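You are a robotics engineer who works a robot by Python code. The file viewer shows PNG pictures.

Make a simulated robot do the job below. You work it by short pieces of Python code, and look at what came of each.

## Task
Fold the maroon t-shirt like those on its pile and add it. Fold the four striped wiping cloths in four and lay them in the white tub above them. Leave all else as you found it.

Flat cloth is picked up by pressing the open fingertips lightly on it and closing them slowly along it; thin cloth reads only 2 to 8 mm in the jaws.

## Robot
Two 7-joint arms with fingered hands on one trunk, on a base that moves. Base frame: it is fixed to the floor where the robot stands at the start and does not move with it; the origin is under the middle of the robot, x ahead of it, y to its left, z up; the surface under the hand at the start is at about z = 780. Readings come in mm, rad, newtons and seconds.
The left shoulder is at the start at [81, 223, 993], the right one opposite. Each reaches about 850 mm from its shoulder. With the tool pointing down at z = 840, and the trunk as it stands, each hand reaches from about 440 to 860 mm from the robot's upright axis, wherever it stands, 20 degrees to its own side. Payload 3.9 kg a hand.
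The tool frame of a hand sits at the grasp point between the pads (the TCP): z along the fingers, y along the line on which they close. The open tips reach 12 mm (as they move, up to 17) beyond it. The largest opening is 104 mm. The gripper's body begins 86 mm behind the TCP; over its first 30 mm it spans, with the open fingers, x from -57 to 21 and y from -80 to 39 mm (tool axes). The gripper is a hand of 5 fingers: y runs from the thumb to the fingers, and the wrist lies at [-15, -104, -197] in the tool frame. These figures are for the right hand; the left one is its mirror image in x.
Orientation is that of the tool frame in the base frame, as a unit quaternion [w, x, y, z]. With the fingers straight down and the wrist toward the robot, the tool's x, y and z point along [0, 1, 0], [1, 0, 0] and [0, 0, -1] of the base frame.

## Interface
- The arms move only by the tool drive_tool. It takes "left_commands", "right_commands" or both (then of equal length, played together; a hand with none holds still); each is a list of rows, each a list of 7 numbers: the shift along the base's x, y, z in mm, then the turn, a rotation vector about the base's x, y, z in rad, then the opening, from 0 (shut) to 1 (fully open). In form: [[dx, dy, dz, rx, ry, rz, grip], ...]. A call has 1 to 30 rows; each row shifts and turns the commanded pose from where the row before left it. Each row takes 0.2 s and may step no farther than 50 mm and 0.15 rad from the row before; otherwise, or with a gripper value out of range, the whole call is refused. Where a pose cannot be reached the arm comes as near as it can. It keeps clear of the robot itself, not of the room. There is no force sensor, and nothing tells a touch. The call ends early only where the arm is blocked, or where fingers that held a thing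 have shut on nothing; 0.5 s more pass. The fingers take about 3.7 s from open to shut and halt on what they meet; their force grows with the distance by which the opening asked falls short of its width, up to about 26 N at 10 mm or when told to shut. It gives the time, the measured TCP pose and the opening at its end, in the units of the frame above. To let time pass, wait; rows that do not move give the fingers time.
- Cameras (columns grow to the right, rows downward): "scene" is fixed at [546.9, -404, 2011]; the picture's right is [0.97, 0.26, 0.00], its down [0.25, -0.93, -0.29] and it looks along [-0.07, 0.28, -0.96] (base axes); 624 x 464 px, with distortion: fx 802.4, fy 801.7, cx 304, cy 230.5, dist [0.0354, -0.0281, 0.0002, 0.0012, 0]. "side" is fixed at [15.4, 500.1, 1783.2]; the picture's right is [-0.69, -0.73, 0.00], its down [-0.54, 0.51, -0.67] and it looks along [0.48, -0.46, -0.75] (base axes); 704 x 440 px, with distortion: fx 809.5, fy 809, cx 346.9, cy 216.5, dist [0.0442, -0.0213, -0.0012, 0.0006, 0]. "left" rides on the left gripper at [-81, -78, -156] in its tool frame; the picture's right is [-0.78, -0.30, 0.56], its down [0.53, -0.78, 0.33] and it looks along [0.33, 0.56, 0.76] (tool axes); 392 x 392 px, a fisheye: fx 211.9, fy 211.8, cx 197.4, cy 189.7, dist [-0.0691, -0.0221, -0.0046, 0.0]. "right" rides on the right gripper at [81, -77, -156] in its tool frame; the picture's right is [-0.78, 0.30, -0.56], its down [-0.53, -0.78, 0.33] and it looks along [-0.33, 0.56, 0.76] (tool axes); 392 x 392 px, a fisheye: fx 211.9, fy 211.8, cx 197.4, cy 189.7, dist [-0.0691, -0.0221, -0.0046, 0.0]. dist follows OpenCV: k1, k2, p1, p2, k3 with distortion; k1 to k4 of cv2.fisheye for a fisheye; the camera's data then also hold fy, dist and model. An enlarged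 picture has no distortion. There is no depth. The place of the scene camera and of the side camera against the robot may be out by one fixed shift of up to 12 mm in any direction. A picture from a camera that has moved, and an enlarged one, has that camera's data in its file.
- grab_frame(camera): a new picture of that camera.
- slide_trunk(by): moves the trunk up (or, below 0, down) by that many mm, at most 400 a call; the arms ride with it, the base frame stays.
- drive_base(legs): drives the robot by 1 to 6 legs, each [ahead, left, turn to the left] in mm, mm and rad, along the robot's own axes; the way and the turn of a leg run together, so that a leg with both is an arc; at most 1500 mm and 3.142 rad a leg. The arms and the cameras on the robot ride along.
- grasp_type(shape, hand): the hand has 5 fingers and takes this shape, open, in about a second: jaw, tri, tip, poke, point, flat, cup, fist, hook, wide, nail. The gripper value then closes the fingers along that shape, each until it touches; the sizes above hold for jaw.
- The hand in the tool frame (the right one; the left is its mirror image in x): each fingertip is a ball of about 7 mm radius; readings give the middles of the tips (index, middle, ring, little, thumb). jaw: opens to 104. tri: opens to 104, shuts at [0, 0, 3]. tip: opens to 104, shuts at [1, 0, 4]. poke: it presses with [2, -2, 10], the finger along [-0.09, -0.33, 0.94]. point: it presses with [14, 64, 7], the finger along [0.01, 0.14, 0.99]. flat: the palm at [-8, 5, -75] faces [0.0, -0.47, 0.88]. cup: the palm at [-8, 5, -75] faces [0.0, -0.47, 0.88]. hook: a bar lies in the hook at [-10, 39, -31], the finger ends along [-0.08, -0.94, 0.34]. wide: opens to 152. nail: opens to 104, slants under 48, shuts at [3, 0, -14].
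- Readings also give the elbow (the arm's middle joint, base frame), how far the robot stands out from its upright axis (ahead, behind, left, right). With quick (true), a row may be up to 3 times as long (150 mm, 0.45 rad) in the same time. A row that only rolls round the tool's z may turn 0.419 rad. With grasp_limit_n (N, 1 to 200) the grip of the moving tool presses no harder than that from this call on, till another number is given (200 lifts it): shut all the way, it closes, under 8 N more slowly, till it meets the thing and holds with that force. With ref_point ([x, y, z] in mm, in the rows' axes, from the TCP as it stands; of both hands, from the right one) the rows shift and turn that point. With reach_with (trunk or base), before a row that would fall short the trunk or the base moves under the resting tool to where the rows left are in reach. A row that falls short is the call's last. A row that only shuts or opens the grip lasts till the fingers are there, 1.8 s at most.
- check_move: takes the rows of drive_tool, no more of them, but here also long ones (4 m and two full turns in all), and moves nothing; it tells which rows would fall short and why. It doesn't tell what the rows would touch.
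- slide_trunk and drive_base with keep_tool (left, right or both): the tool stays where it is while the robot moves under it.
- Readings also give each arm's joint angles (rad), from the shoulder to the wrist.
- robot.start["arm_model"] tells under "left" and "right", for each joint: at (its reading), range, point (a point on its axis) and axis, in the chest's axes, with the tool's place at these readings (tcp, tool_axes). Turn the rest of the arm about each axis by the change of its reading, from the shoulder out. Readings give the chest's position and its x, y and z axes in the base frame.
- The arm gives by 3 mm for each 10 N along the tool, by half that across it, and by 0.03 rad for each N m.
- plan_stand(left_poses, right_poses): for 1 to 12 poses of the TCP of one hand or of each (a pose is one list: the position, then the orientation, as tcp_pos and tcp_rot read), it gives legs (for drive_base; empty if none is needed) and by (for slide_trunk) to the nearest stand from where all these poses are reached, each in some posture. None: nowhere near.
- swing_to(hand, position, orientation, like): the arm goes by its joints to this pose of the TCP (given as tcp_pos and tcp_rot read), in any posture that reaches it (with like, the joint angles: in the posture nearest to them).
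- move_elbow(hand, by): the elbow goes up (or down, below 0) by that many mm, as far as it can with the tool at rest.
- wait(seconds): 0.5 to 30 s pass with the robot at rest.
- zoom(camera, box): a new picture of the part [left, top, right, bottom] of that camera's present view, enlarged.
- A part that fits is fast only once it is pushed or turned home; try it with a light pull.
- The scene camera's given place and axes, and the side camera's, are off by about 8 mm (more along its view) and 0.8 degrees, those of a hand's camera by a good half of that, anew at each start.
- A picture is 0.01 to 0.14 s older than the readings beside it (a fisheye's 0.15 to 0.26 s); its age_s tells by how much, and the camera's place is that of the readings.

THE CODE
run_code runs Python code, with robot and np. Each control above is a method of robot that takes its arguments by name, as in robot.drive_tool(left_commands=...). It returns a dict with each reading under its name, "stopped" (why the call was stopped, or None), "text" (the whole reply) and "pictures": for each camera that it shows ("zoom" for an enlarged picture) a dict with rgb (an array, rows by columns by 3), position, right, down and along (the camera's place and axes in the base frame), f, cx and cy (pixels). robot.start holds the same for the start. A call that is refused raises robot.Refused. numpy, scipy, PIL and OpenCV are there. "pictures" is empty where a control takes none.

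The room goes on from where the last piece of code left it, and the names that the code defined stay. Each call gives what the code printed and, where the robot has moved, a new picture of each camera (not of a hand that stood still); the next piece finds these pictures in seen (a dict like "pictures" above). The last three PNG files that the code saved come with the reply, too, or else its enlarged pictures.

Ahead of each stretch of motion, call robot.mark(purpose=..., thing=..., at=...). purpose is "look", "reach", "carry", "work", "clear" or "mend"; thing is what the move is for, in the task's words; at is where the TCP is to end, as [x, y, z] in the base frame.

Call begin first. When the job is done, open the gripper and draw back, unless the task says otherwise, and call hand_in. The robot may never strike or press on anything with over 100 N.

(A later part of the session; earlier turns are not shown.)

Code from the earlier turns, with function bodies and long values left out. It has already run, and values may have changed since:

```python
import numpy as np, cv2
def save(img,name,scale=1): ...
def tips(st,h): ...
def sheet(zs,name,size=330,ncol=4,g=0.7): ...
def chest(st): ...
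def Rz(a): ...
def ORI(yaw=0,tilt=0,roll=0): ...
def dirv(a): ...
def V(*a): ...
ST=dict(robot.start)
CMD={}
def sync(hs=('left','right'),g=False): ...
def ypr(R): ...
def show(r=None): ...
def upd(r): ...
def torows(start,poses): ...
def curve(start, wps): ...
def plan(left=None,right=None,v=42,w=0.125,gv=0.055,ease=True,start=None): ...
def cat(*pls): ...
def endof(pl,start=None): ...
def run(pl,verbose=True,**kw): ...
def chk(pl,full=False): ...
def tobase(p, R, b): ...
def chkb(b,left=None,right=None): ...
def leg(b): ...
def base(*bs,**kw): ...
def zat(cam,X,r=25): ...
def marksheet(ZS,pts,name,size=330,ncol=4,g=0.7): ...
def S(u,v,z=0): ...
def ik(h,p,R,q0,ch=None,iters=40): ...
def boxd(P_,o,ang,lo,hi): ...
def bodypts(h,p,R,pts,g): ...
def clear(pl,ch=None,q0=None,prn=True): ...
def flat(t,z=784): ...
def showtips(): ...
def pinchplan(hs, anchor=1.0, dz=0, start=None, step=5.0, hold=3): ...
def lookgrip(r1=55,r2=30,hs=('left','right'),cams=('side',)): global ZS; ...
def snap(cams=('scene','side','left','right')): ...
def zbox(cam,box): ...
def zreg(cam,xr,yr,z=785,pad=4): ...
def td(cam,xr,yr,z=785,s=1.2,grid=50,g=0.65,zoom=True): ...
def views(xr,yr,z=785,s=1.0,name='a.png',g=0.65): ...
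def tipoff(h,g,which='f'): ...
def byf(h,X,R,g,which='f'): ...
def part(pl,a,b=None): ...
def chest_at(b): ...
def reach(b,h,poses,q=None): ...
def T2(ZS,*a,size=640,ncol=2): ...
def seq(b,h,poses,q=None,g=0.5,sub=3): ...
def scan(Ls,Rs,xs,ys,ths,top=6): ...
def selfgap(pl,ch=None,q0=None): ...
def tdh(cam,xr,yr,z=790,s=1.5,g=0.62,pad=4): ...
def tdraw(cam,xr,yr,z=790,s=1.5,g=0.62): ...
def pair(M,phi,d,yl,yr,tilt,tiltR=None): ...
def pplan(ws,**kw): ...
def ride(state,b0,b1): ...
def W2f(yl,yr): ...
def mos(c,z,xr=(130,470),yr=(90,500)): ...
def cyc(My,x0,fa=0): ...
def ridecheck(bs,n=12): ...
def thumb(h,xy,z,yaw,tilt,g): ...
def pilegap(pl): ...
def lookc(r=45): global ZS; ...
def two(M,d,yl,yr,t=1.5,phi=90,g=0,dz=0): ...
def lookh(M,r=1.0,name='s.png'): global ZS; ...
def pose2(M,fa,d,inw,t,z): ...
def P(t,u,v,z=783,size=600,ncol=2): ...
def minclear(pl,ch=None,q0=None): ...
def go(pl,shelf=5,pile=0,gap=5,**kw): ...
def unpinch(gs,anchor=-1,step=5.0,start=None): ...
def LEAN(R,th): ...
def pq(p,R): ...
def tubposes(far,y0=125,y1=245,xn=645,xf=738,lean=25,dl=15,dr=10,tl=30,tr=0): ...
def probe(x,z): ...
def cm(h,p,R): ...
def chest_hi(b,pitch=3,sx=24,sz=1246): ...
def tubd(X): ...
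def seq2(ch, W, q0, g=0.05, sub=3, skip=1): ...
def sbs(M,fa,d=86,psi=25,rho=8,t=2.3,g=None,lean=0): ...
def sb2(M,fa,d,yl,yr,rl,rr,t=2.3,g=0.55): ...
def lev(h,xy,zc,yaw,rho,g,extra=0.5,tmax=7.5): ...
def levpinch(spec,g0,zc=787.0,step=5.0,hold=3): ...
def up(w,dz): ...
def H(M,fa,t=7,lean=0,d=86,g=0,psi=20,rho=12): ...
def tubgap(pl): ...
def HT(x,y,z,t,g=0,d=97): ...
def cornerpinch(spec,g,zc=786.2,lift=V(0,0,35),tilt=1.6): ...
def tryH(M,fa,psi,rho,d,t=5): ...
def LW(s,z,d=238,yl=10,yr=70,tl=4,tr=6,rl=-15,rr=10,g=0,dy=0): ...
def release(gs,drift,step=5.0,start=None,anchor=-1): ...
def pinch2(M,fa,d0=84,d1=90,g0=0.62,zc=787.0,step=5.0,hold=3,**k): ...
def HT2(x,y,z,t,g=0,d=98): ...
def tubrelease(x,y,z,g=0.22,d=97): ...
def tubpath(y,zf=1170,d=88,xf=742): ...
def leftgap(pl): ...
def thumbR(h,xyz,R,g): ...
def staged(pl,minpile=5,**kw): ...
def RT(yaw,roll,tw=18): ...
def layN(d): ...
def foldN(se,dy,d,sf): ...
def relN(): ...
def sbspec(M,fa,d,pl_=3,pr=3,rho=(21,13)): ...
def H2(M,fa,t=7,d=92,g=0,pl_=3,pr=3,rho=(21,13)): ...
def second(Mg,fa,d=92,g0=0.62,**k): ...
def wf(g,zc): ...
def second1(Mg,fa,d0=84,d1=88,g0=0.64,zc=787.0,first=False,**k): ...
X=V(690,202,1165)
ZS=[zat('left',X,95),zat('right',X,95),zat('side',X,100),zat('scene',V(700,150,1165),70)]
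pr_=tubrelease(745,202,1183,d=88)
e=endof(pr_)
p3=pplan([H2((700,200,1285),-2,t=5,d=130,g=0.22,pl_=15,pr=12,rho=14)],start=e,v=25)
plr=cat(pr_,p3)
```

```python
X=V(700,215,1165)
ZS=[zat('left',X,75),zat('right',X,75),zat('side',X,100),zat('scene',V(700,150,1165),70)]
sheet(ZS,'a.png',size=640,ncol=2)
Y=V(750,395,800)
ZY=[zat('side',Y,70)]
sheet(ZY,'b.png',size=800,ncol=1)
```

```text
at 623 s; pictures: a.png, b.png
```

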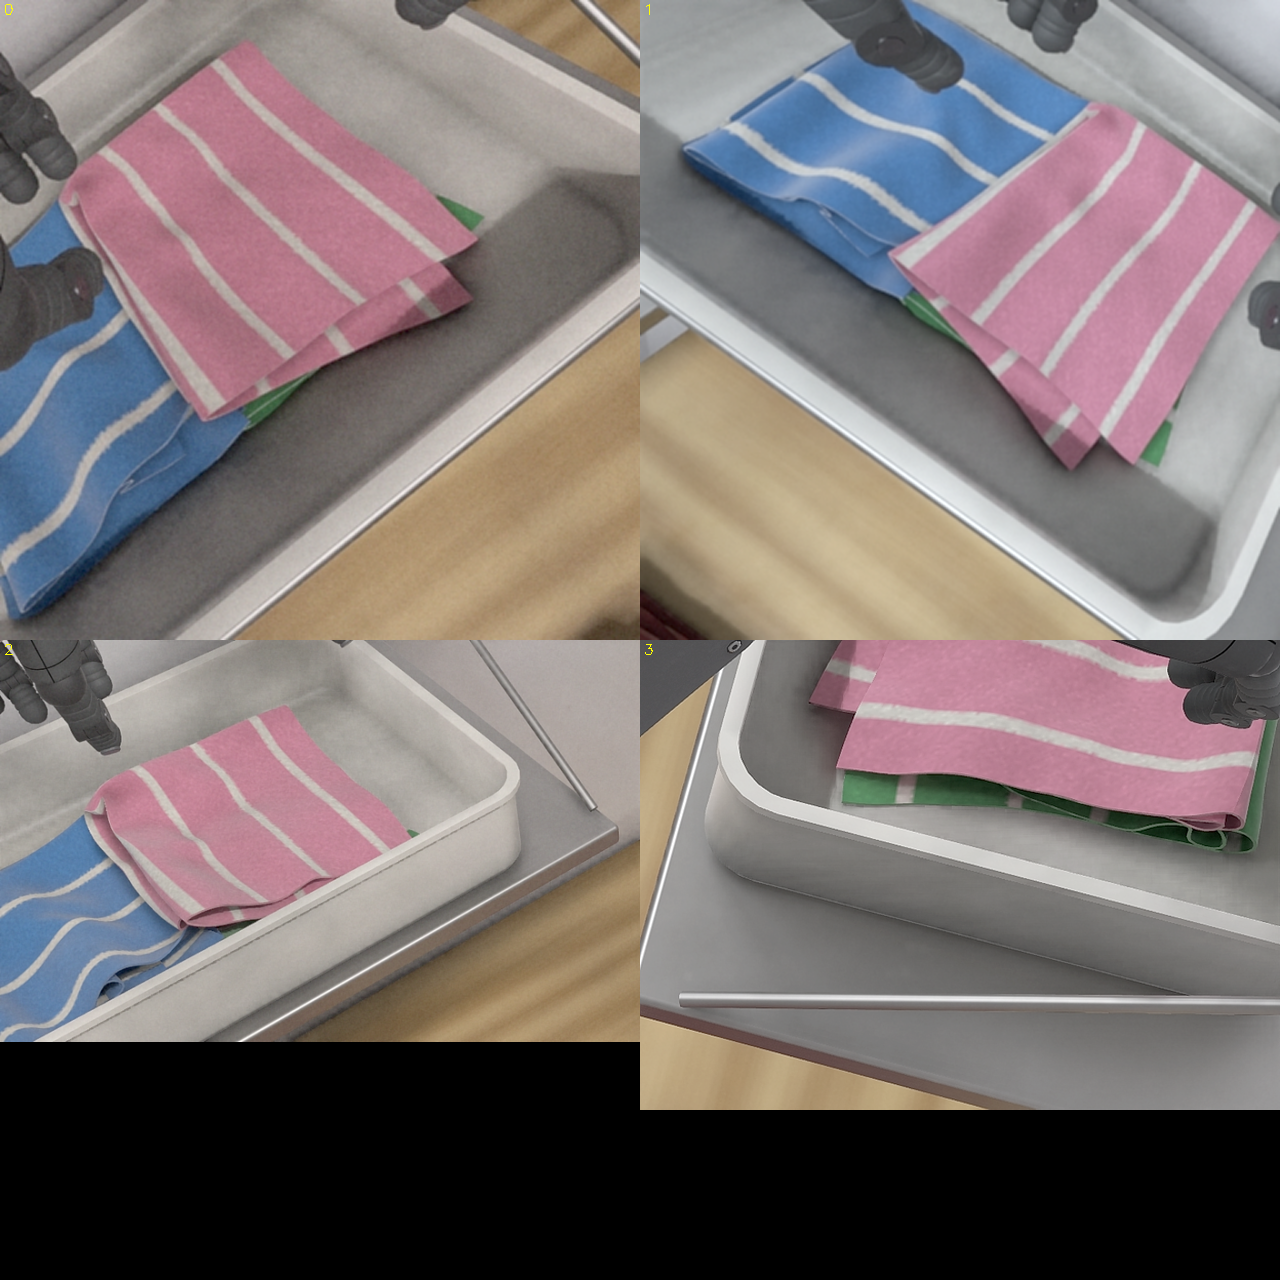

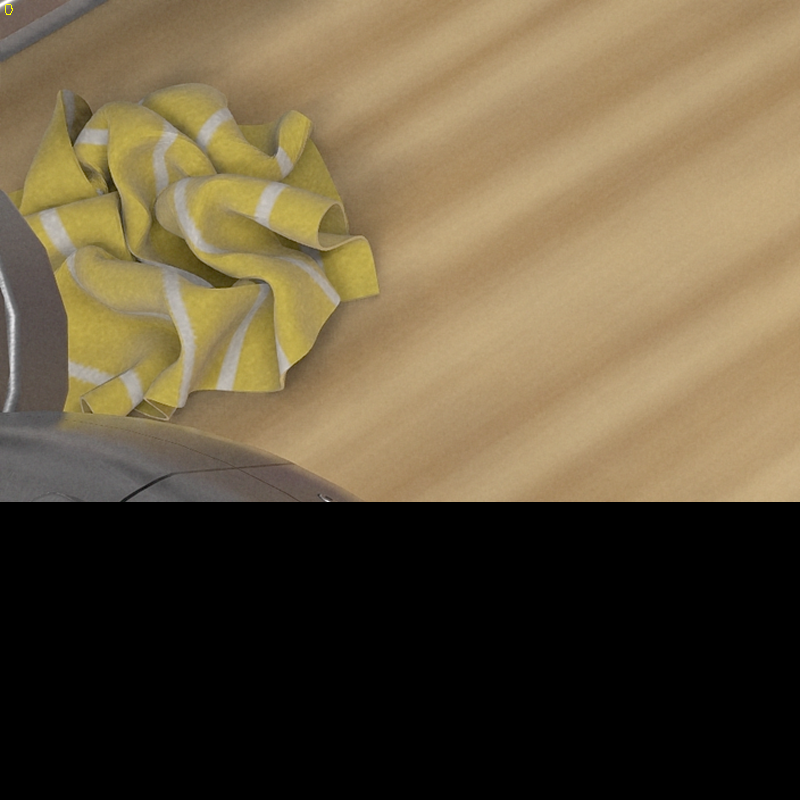

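```python
robot.mark(purpose='reach',thing='yellow striped wiping cloth',at=[555,385,1268])
pl=plan(left=[(V(640,315,1290),ORI(-12,10,-10),0.26),(V(555,385,1268),ORI(-5,16,-4),0.3)],right=[(V(630,65,1292),ORI(12,5,22),0.22),(V(545,-30,1277),ORI(12,4,38),0.21)],v=34,w=0.12)
print(tubgap(pl),selfgap(pl).min(),chk(pl)[:60])
```

```text
[(66, 7), (39, 1)] 72.0 every row is in reach
left fingertips at the last pose, as n
at 623 s; pictures: scene, side
```

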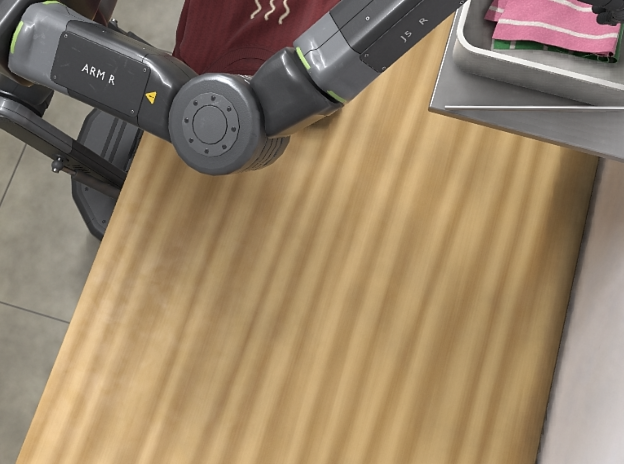

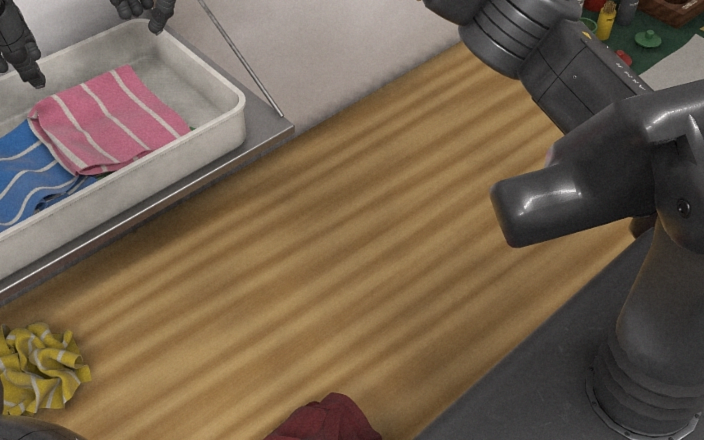

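```python
if go(pl,shelf=-200,gap=0):
    ridecheck([(-24,55,-0.04)])
    r=base((-24,55,-0.04))
    if not r['stopped'] and max(ST['left_tcp_pos'][0] if 'left_tcp_pos' in ST else CMD['left'][0][0],CMD['right'][0][0])<490:
        r=upd(robot.slide_trunk(by=-250)); sync(); show()
```

```text
rows 8 shelf,wall,pile [124. 137. 374.] self 72.0
t 624.6 stopped None base [70.8, 188.7, -0.027] chest [42.1, 187.0, 1267.5]
  left [554.8, 384.0, 1268.0] [-4.8 15.9 -4. ] w 31.6 cmd [ 555.  385. 1268.] elb [283.0, 670.0, 1295.0] q [1.667, 0.998, -1.114, 2.077, 1.134, -1.452, 0.986]
  right [545.4, -30.4, 1276.7] [11.8  4.  38. ] w 23.2 cmd [ 545.  -30. 1277.] elb [256.0, -308.0, 1229.0] q [1.283, 0.988, -0.667, 1.74, 1.695, -1.318, 0.675]
shelf clearance [64. 92.] {'left': (array([ 463.,  245., 1268.]), array([-5.7, 16. , -4. ])), 'right': (array([ 447., -170., 1277.]), array([11.3,  4. , 38. ]))}
t 626.8 stopped None base [-23.7, 51.3, -0.039] chest [-52.3, 53.7, 1267.5]
  left [463.0, 243.6, 1268.4] [-5.7 15.8 -4. ] w 31.6 cmd [ 463.   243.6 1268.4] elb [195.0, 534.0, 1295.0] q [1.669, 0.997, -1.114, 2.073, 1.136, -1.454, 0.984]
  right [448.2, -170.3, 1276.4] [11.2  3.9 38. ] w 23.2 cmd [ 448.2 -170.3 1276.4] elb [155.0, -444.0, 1229.0] q [1.281, 0.988, -0.667, 1.738, 1.695, -1.318, 0.675]
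t 630.4 stopped None base [-23.7, 51.5, -0.039] chest [16.0, 51.5, 1009.9]
  left [461.4, 244.0, 1019.5] [-5.5 15.9 -4.1] w 31.6 cmd [ 461.4  244.  1019.5] elb [285.0, 512.0, 978.0] q [1.623, 0.887, -0.588, 2.26, 1.138, -1.841, 0.977]
  right [446.8, -169.8, 1027.7] [11.1  3.9 38. ] w 23.2 cmd [ 446.8 -169.8 1027.7] elb [209.0, -449.0, 937.0] q [1.353, 0.993, -0.34, 1.958, 1.679, -1.491, 0.834]
at 630 s; pictures: scene, right, left, side
```

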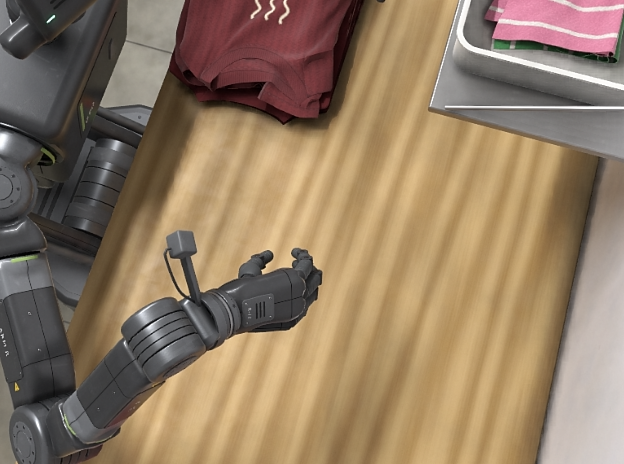

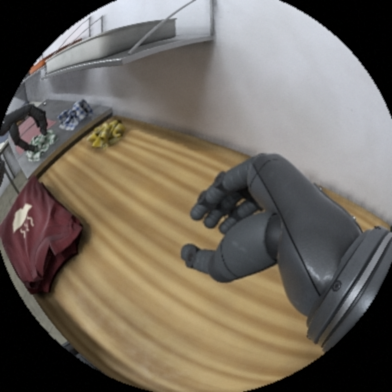

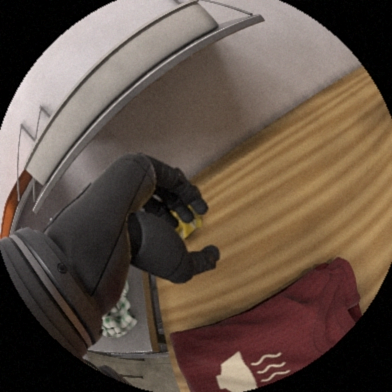

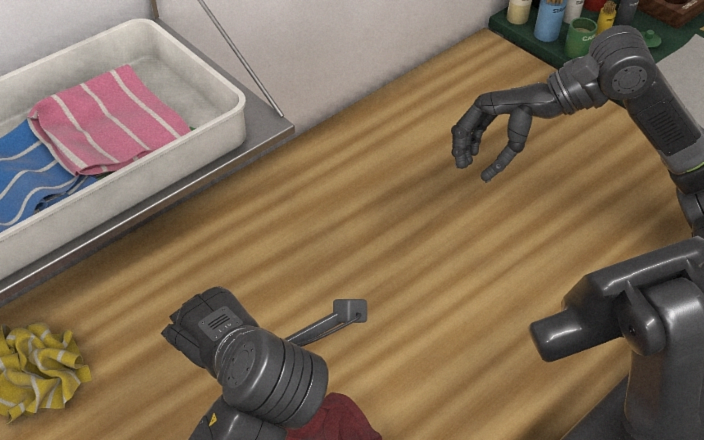

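```python
Y=V(750,400,800)
z1=robot.zoom(camera='side',box=[0,315,118,433])['pictures']['zoom']; z1['cam']='side'
z2=zat('right',Y,32)
ZY=[z1,z2]
sheet(ZY,'a.png',size=800,ncol=2)
```

```text
at 630 s; pictures: a.png
```

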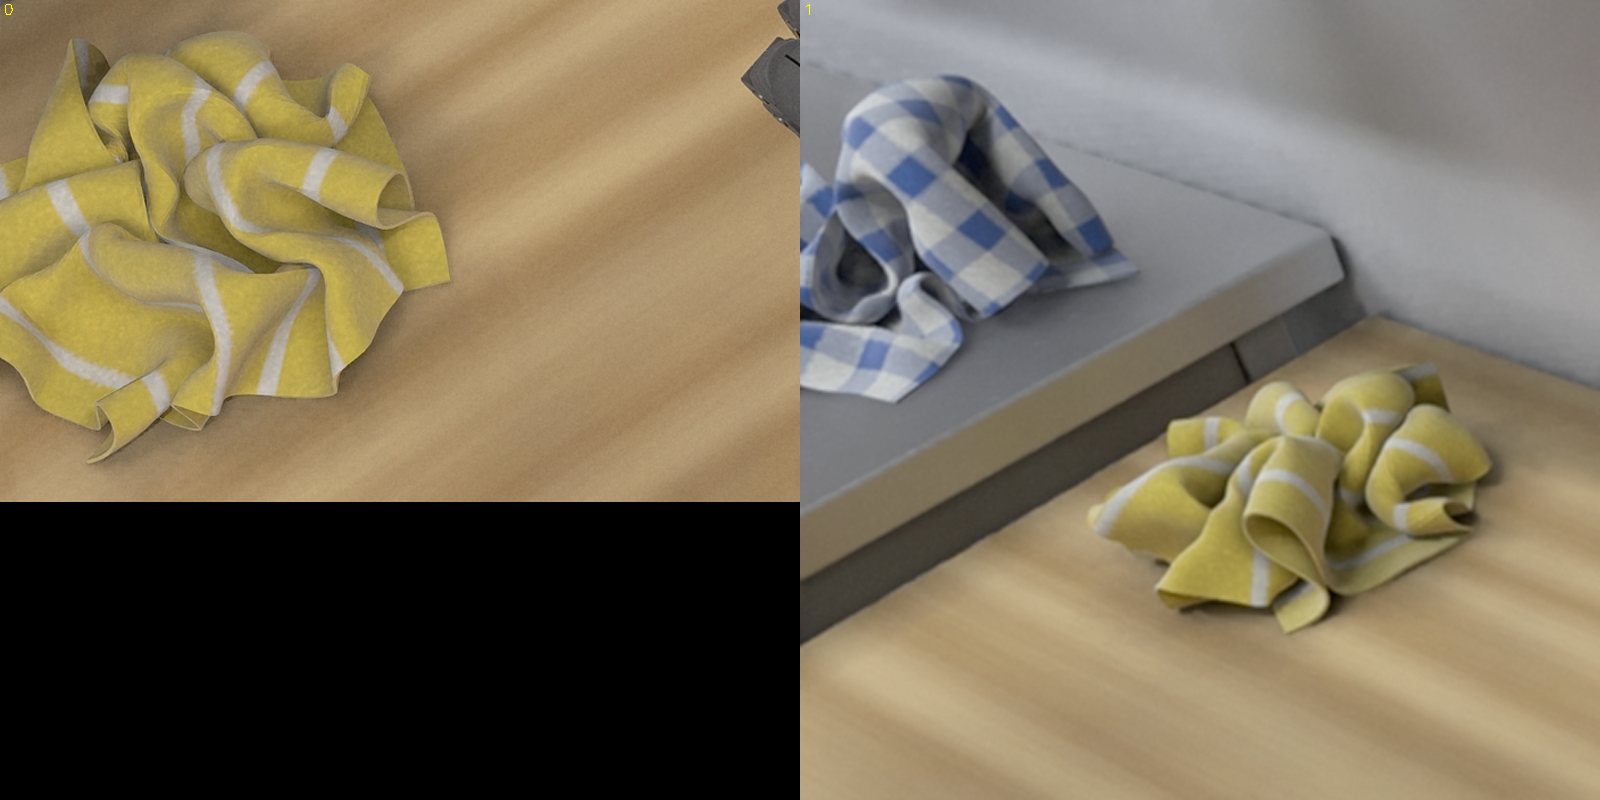

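```python
print(T2(ZY,(0,450,282),(1,1288,633),size=800))
print(T2(ZY,(0,318,170),(1,1290,475),size=800))
print(T2(ZY,(0,215,148),(1,1292,437),size=800))
print(T2(ZY,(0,402,173),(1,1268,514),size=800))
print(T2(ZY,(0,402,291),(1,1260,604),size=800))
print(T2(ZY,(0,335,393),(1,1160,595),size=800))
z1=robot.zoom(camera='side',box=[0,335,100,398])['pictures']['zoom']; z1['cam']='side'
z2=zat('right',V(725,365,795),14)
ZY2=[z1,z2]
sheet(ZY2,'a.png',size=900,ncol=2)
save(td('side',(660,860),(300,500),z=795,s=4),'b.png')
```

```text
(array([683.9, 338.7, 780.2]), [1.8, 1.8])
(array([721.8, 353.8, 824.9]), [0.2, 0.2])
(array([746.1, 374.7, 826.6]), [4.0, 4.0])
(array([696.5, 335.8, 829.4]), [1.7, 1.7])
(array([686.7, 353.1, 787.8]), [1.9, 1.9])
(array([668.3, 388.8, 791. ]), [0.7, 0.7])
at 630 s; pictures: a.png, b.png
```

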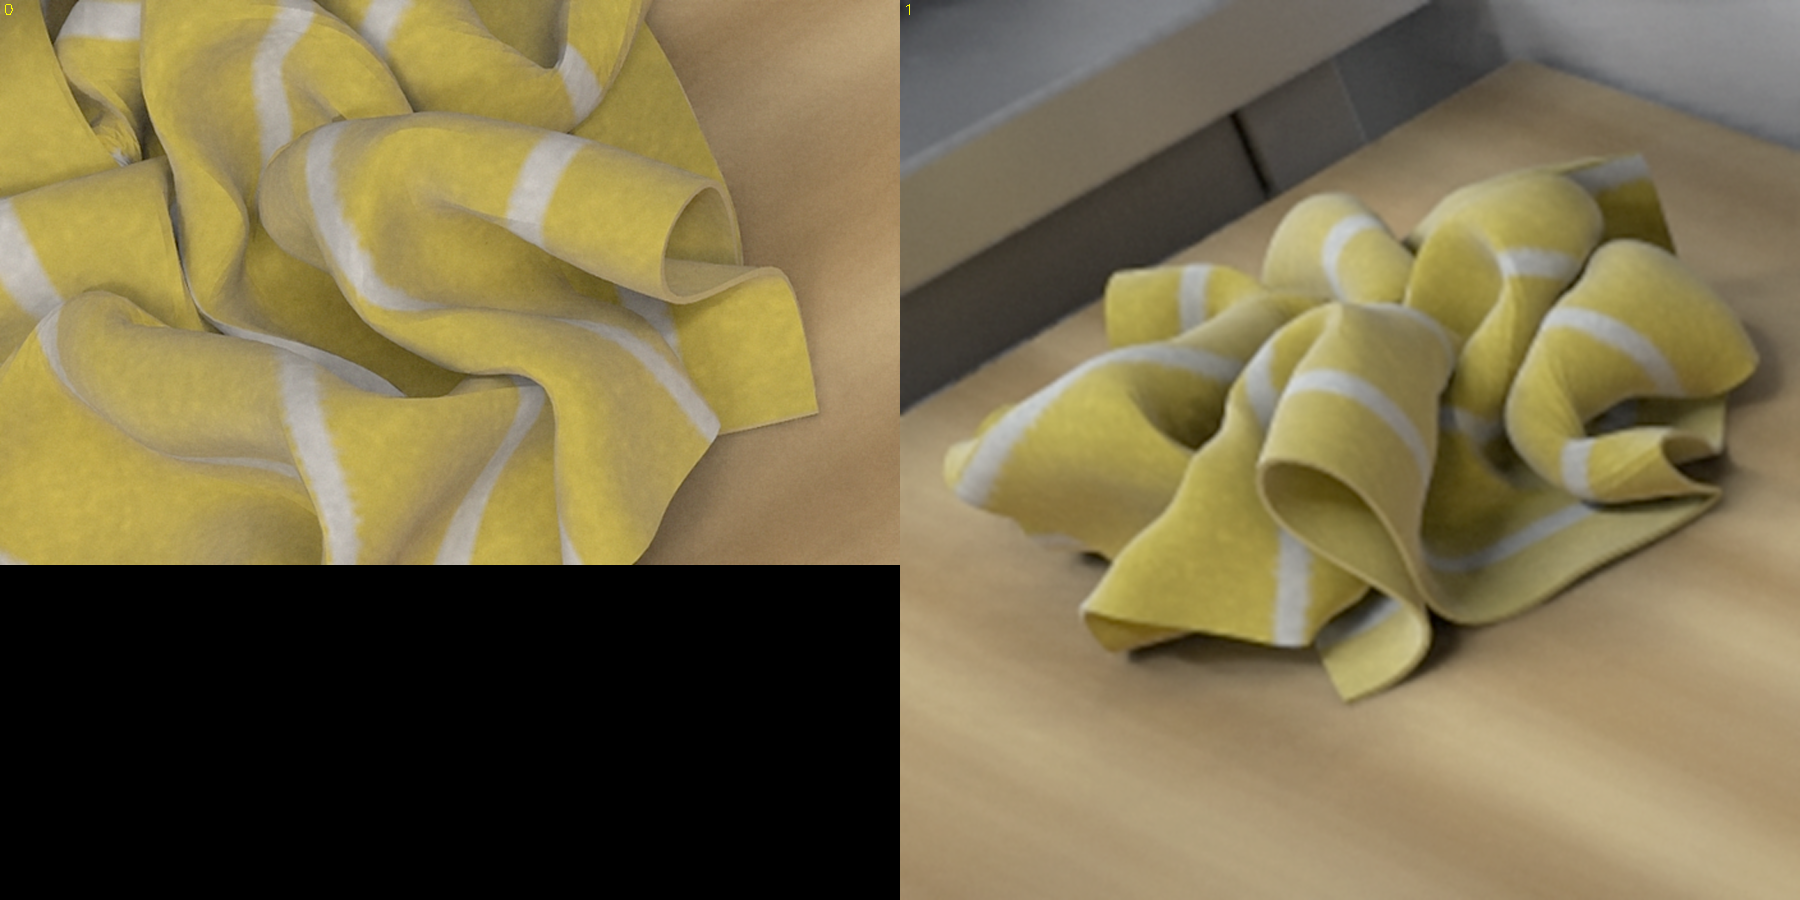

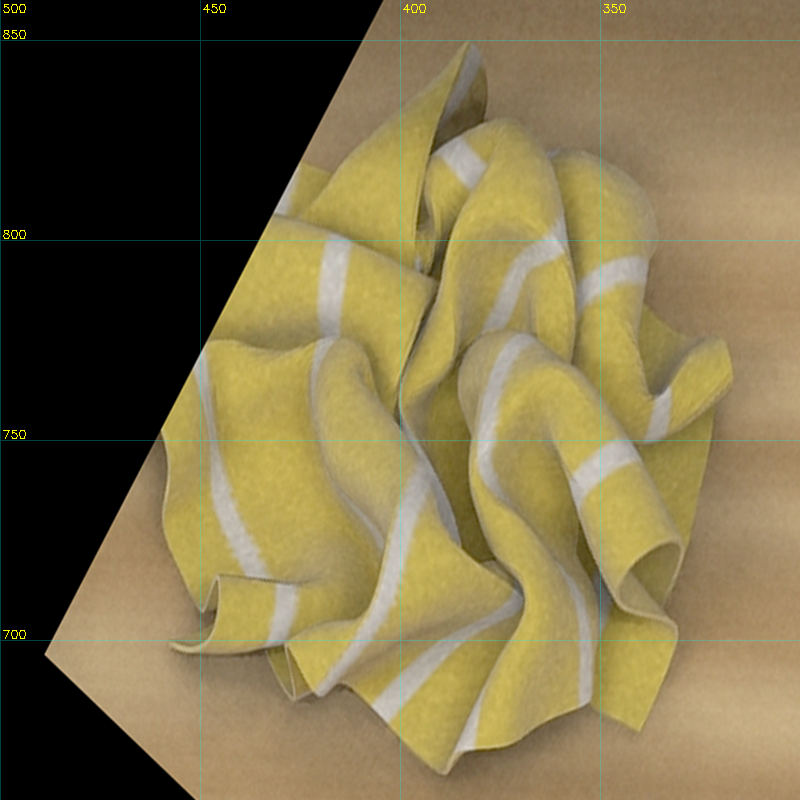

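```python
for tl in (8,14,20):
    Rg=ORI(-53,tl,0)
    pl=plan(left=[(V(530,275,935),ORI(-22,20,-2),0.31),(V(625,315,880),ORI(-42,tl+4,0),0.33),(V(700,342,856),Rg,0.34),(V(708,345,815),Rg,0.34)],v=[36,36,24,12],w=0.12)
    m=minclear(pl); print(tl,m['left'].min(0).round(),m['left'].argmin(0),len(pl['left']),chk(pl)[:50])
print(robot.check_move(left_commands=torows(CMD['left'],pl['left']))['text'][:900])
```

```text
8 [ 12. 113.   8.] [ 8 14  7] 15 every row is in reach
left fingertips at the last 
14 [ 29. 116.   2.] [ 8 14  7] 15 every row is in reach
left fingertips at the last 
20 [ 46. 120.  -7.] [ 9 14  8] 15 every row is in reach
left fingertips at the last 
every row is in reach
left fingertips at the last pose, as now bent (base frame): [[718.0, 324.0, 817.0], [733.0, 333.0, 817.0], [746.0, 344.0, 820.0], [756.0, 356.0, 833.0], [698.0, 362.0, 803.0]]
at 630 s; pictures: scene, side
```

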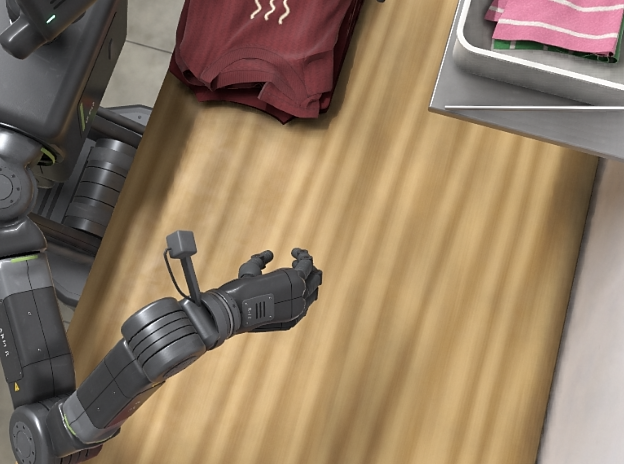

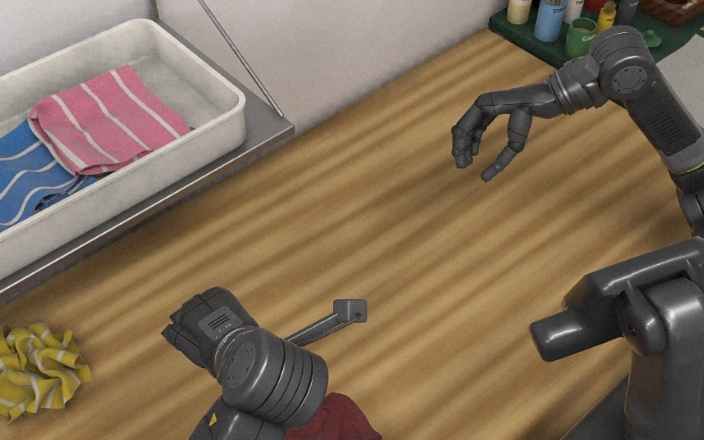

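```python
Rg=ORI(-53,10,0)
robot.mark(purpose='reach',thing='yellow striped wiping cloth',at=[708,345,816])
pl=plan(left=[(V(535,275,938),ORI(-22,17,-2),0.31),(V(630,315,878),ORI(-42,13,0),0.33),(V(700,342,852),Rg,0.34)],v=[36,36,24],w=0.12)
m=minclear(pl); print(m['left'].round())
staged(pl,minpile=8,shelf=12)
```

```text
[[ 99. 368.  61.]
 [ 92. 345.  49.]
 [ 87. 320.  43.]
 [ 91. 293.  37.]
 [ 89. 261.  28.]
 [ 58. 228.  17.]
 [ 34. 198.   8.]
 [ 23. 174.   3.]
 [ 22. 151.   7.]
 [ 26. 131.  21.]
 [ 27. 122.  33.]]
rows 6 shelf,wall,pile [ 58. 228.  17.] self 361.0
t 632.9 stopped None base [-23.6, 51.5, -0.039] chest [16.8, 51.7, 1010.1]
  left [602.4, 302.6, 890.9] [-35.5  14.3  -0.5] w 33.8 cmd [599.9 302.6 893.6] elb [249.0, 530.0, 919.0] q [1.297, 0.969, -0.658, 1.688, 1.372, -1.166, -0.056]
  right [447.8, -169.8, 1026.6] [11.1  3.9 38. ] w 23.2 cmd [ 446.8 -169.8 1027.7] elb [209.0, -450.0, 937.0] q [1.349, 0.995, -0.34, 1.958, 1.679, -1.489, 0.833]
rows 5 shelf,wall,pile [ 22. 122.  15.] self 457.0
t 634.4 stopped None base [-23.6, 51.5, -0.039] chest [17.2, 51.6, 1010.1]
  left [702.0, 341.9, 850.0] [-53.1   9.9   0.1] w 35.6 cmd [700. 342. 852.] elb [337.0, 443.0, 948.0] q [1.557, 0.618, -0.707, 0.778, 1.532, -1.363, -0.902]
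  right [447.5, -169.9, 1026.7] [11.1  3.9 38. ] w 23.2 cmd [ 446.8 -169.8 1027.7] elb [208.0, -450.0, 937.0] q [1.347, 0.997, -0.339, 1.962, 1.679, -1.489, 0.834]
at 634 s; pictures: scene, left, side
```

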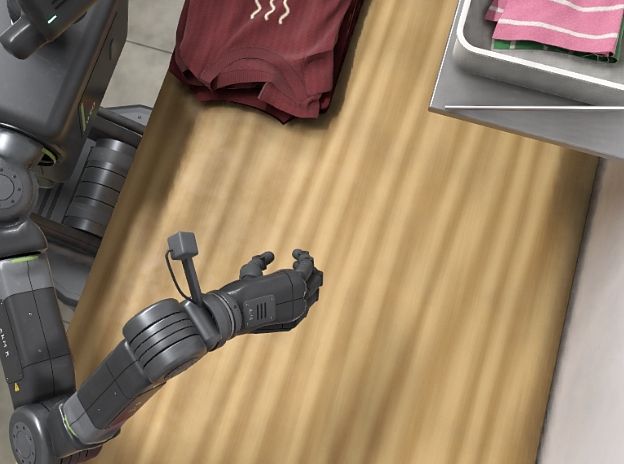

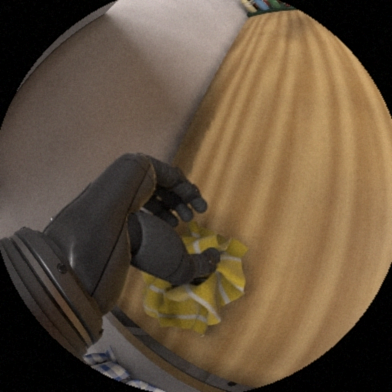

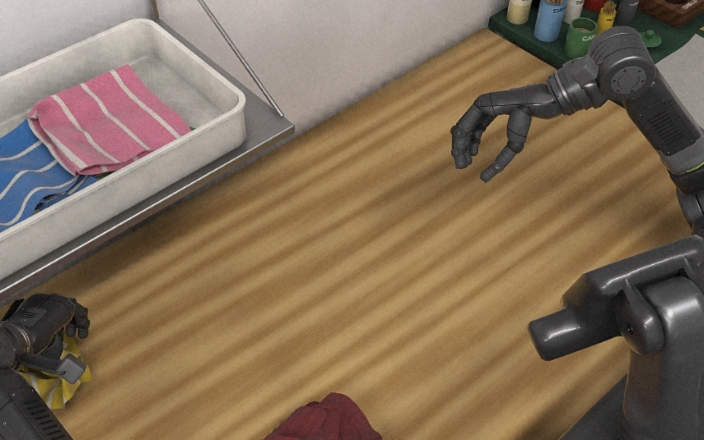

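```python
X=V(705,342,820)
ZS=[zat('left',X,40),zat('right',X,14),ZY2[0],ZY2[1]]
sheet(ZS,'a.png',size=640,ncol=2)
print(tips('left') if True else '')
```

```text
Traceback (most recent call last):
  File "code269", line 4, in <module>
    print(tips('left') if True else '')
          ~~~~^^^^^^^^
TypeError: tips() missing 1 required positional argument: 'h'
at 634 s; pictures: a.png
```

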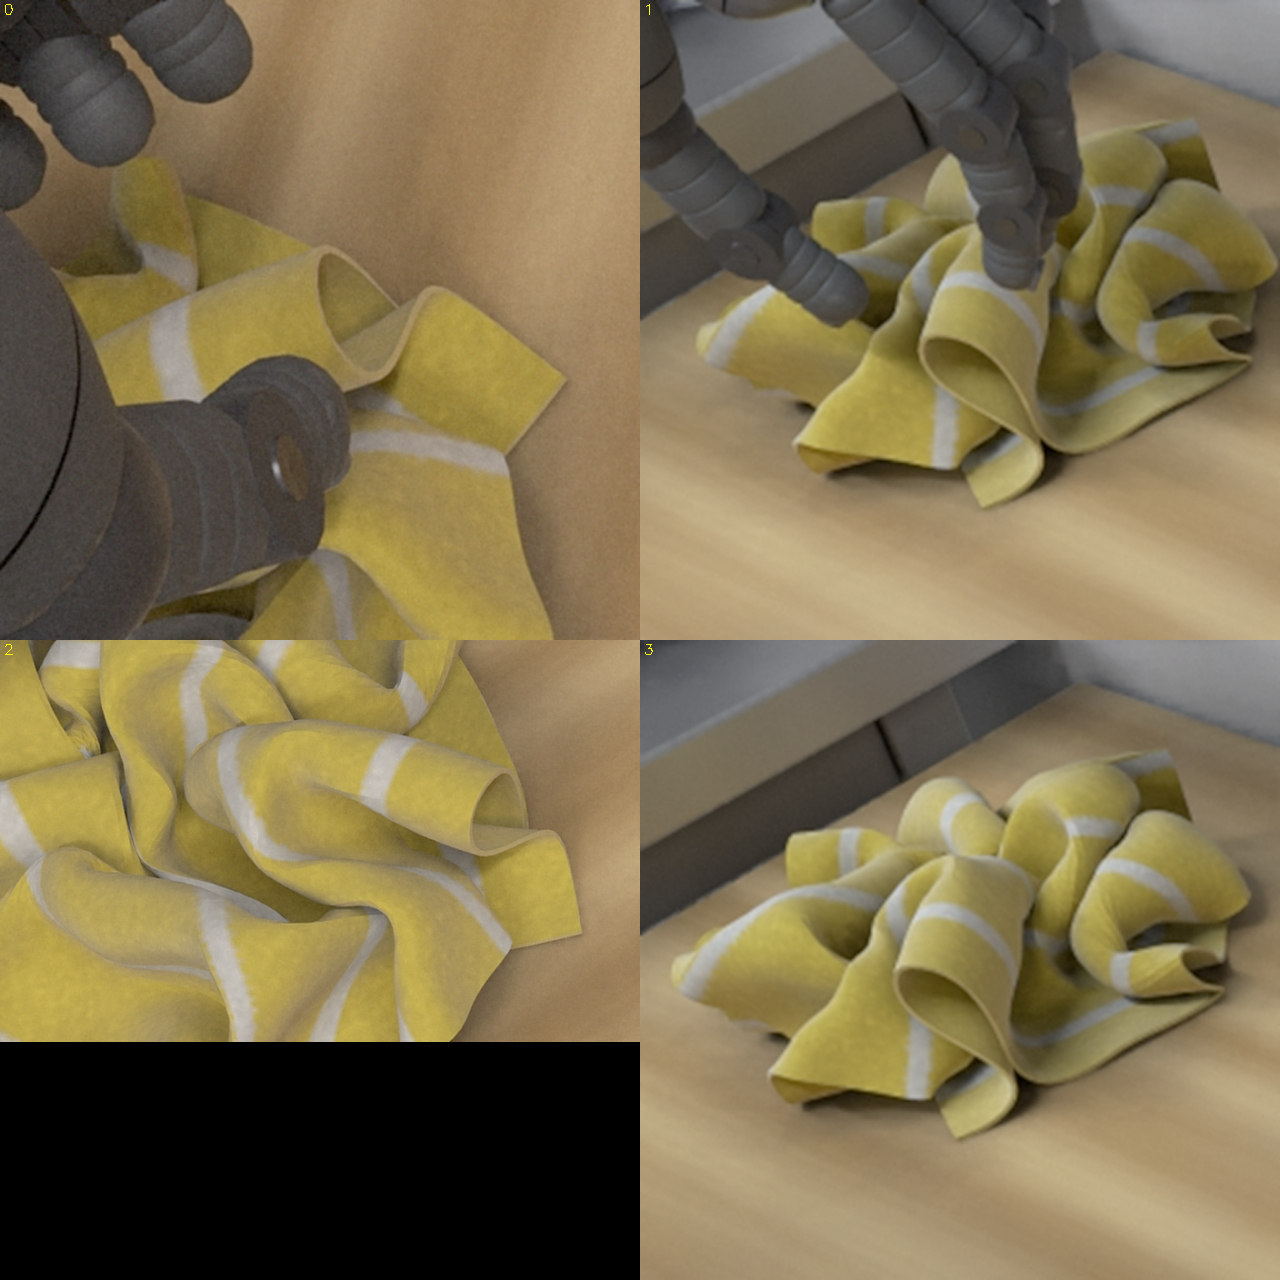

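```python
print(T2(ZS,(0,566,380),(1,983,507),(2,582,933)))
def dens(pts,n=12):
    pts=np.array(pts,float); return np.vstack([np.linspace(a,b,n,endpoint=False) for a,b in zip(pts[:-1],pts[1:])])
h0=[(566,380),(440,287),(420,295),(405,335),(385,375),(362,383),(340,355),(322,310),(318,265),(328,248),(350,262),(395,305)]
h1=dens([(983,507),(1025,492),(1041,465),(1035,440),(990,418),(945,392),(925,355),(935,338),(965,340),(1000,365),(1025,405),(1040,438),(1075,453)],4)
for p in h0:
    res=[T2(ZS,(0,*p),(1,*q)) for q in h1]; e=np.array([r[1][0] for r in res])
    idx=[i for i in range(len(e)) if e[i]<0.8 and e[i]<=e[max(i-1,0)] and e[i]<=e[min(i+1,len(e)-1)]]
    print(p,[(h1[i].round().tolist(),res[i][0].tolist()) for i in idx])
```

```text
(array([684.2, 339.4, 781.1]), [1.0, 1.6, 1.7])
(566, 380) [([994.0, 503.0], [686.1, 339.9, 778.9])]
(440, 287) [([1035.0, 440.0], [702.0, 332.5, 792.9]), ([1012.0, 429.0], [698.0, 333.8, 798.9]), ([979.0, 412.0], [692.2, 335.7, 807.9]), ([956.0, 398.0], [688.5, 337.0, 814.0]), ([945.0, 392.0], [686.6, 337.6, 817.0]), ([1040.0, 438.0], [703.0, 332.2, 792.4])]
(420, 295) [([940.0, 383.0], [687.9, 339.6, 818.8]), ([935.0, 374.0], [687.2, 339.9, 821.2]), ([1036.0, 430.0], [704.7, 334.4, 793.8]), ([1066.0, 449.0], [710.1, 332.6, 784.6])]
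(405, 335) [([935.0, 374.0], [690.1, 344.9, 817.9]), ([1036.0, 430.0], [708.2, 340.1, 789.6]), ([1066.0, 449.0], [713.8, 338.5, 780.2])]
(385, 375) [([935.0, 374.0], [693.4, 350.2, 814.5]), ([1036.0, 430.0], [712.3, 346.2, 785.4])]
(362, 383) [([930.0, 364.0], [694.9, 352.2, 816.4]), ([925.0, 355.0], [694.1, 352.4, 818.9]), ([1029.0, 413.0], [713.7, 348.7, 789.2])]
(340, 355) [([930.0, 346.0], [695.7, 350.1, 822.1]), ([1012.0, 385.0], [711.4, 346.8, 800.5])]
(322, 310) [([958.0, 340.0], [700.6, 344.7, 822.6]), ([982.0, 352.0], [705.2, 343.6, 816.1])]
(318, 265) []
(328, 248) [([965.0, 340.0], [698.6, 337.2, 826.6])]
(350, 262) [([942.0, 338.0], [693.4, 339.0, 829.1]), ([1000.0, 365.0], [703.7, 335.9, 815.2])]
(395, 305) [([930.0, 364.0], [688.9, 342.3, 822.9]), ([1029.0, 413.0], [706.4, 337.3, 797.2])]
at 634 s; pictures: none, as the robot has not moved
```

```python
Rg=ORI(-55,7,0)
pa=plan(left=[(V(709,347,836),ORI(-54,8,0),0.32),(V(711,348.5,814),Rg,0.30)],v=[14,9])
pb=pinchplan(['left'],anchor=0.0,dz=0,start={'left':list(pa['left'][-1])})
go(cat(pa,pb),shelf=12)
X=V(705,345,815)
ZS=[zat('left',X,40),zat('right',X,14)]
sheet(ZS,'a.png',size=640,ncol=2)
```

```text
rows 15 shelf,wall,pile [ 31. 110.  39.] self 477.0
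t 639.6 stopped None base [-23.6, 51.5, -0.039] chest [17.4, 51.5, 1010.1]
  left [713.2, 348.1, 812.2] [-54.9   7.2   0.3] w 8.1 cmd [711.  348.5 814. ] elb [352.0, 419.0, 953.0] q [1.588, 0.536, -0.723, 0.562, 1.504, -1.363, -1.059]
  right [447.8, -170.0, 1026.4] [11.1  3.9 38. ] w 23.2 cmd [ 446.8 -169.8 1027.7] elb [208.0, -450.0, 937.0] q [1.347, 0.997, -0.339, 1.962, 1.679, -1.489, 0.834]
at 640 s; pictures: scene, left, side, a.png
```

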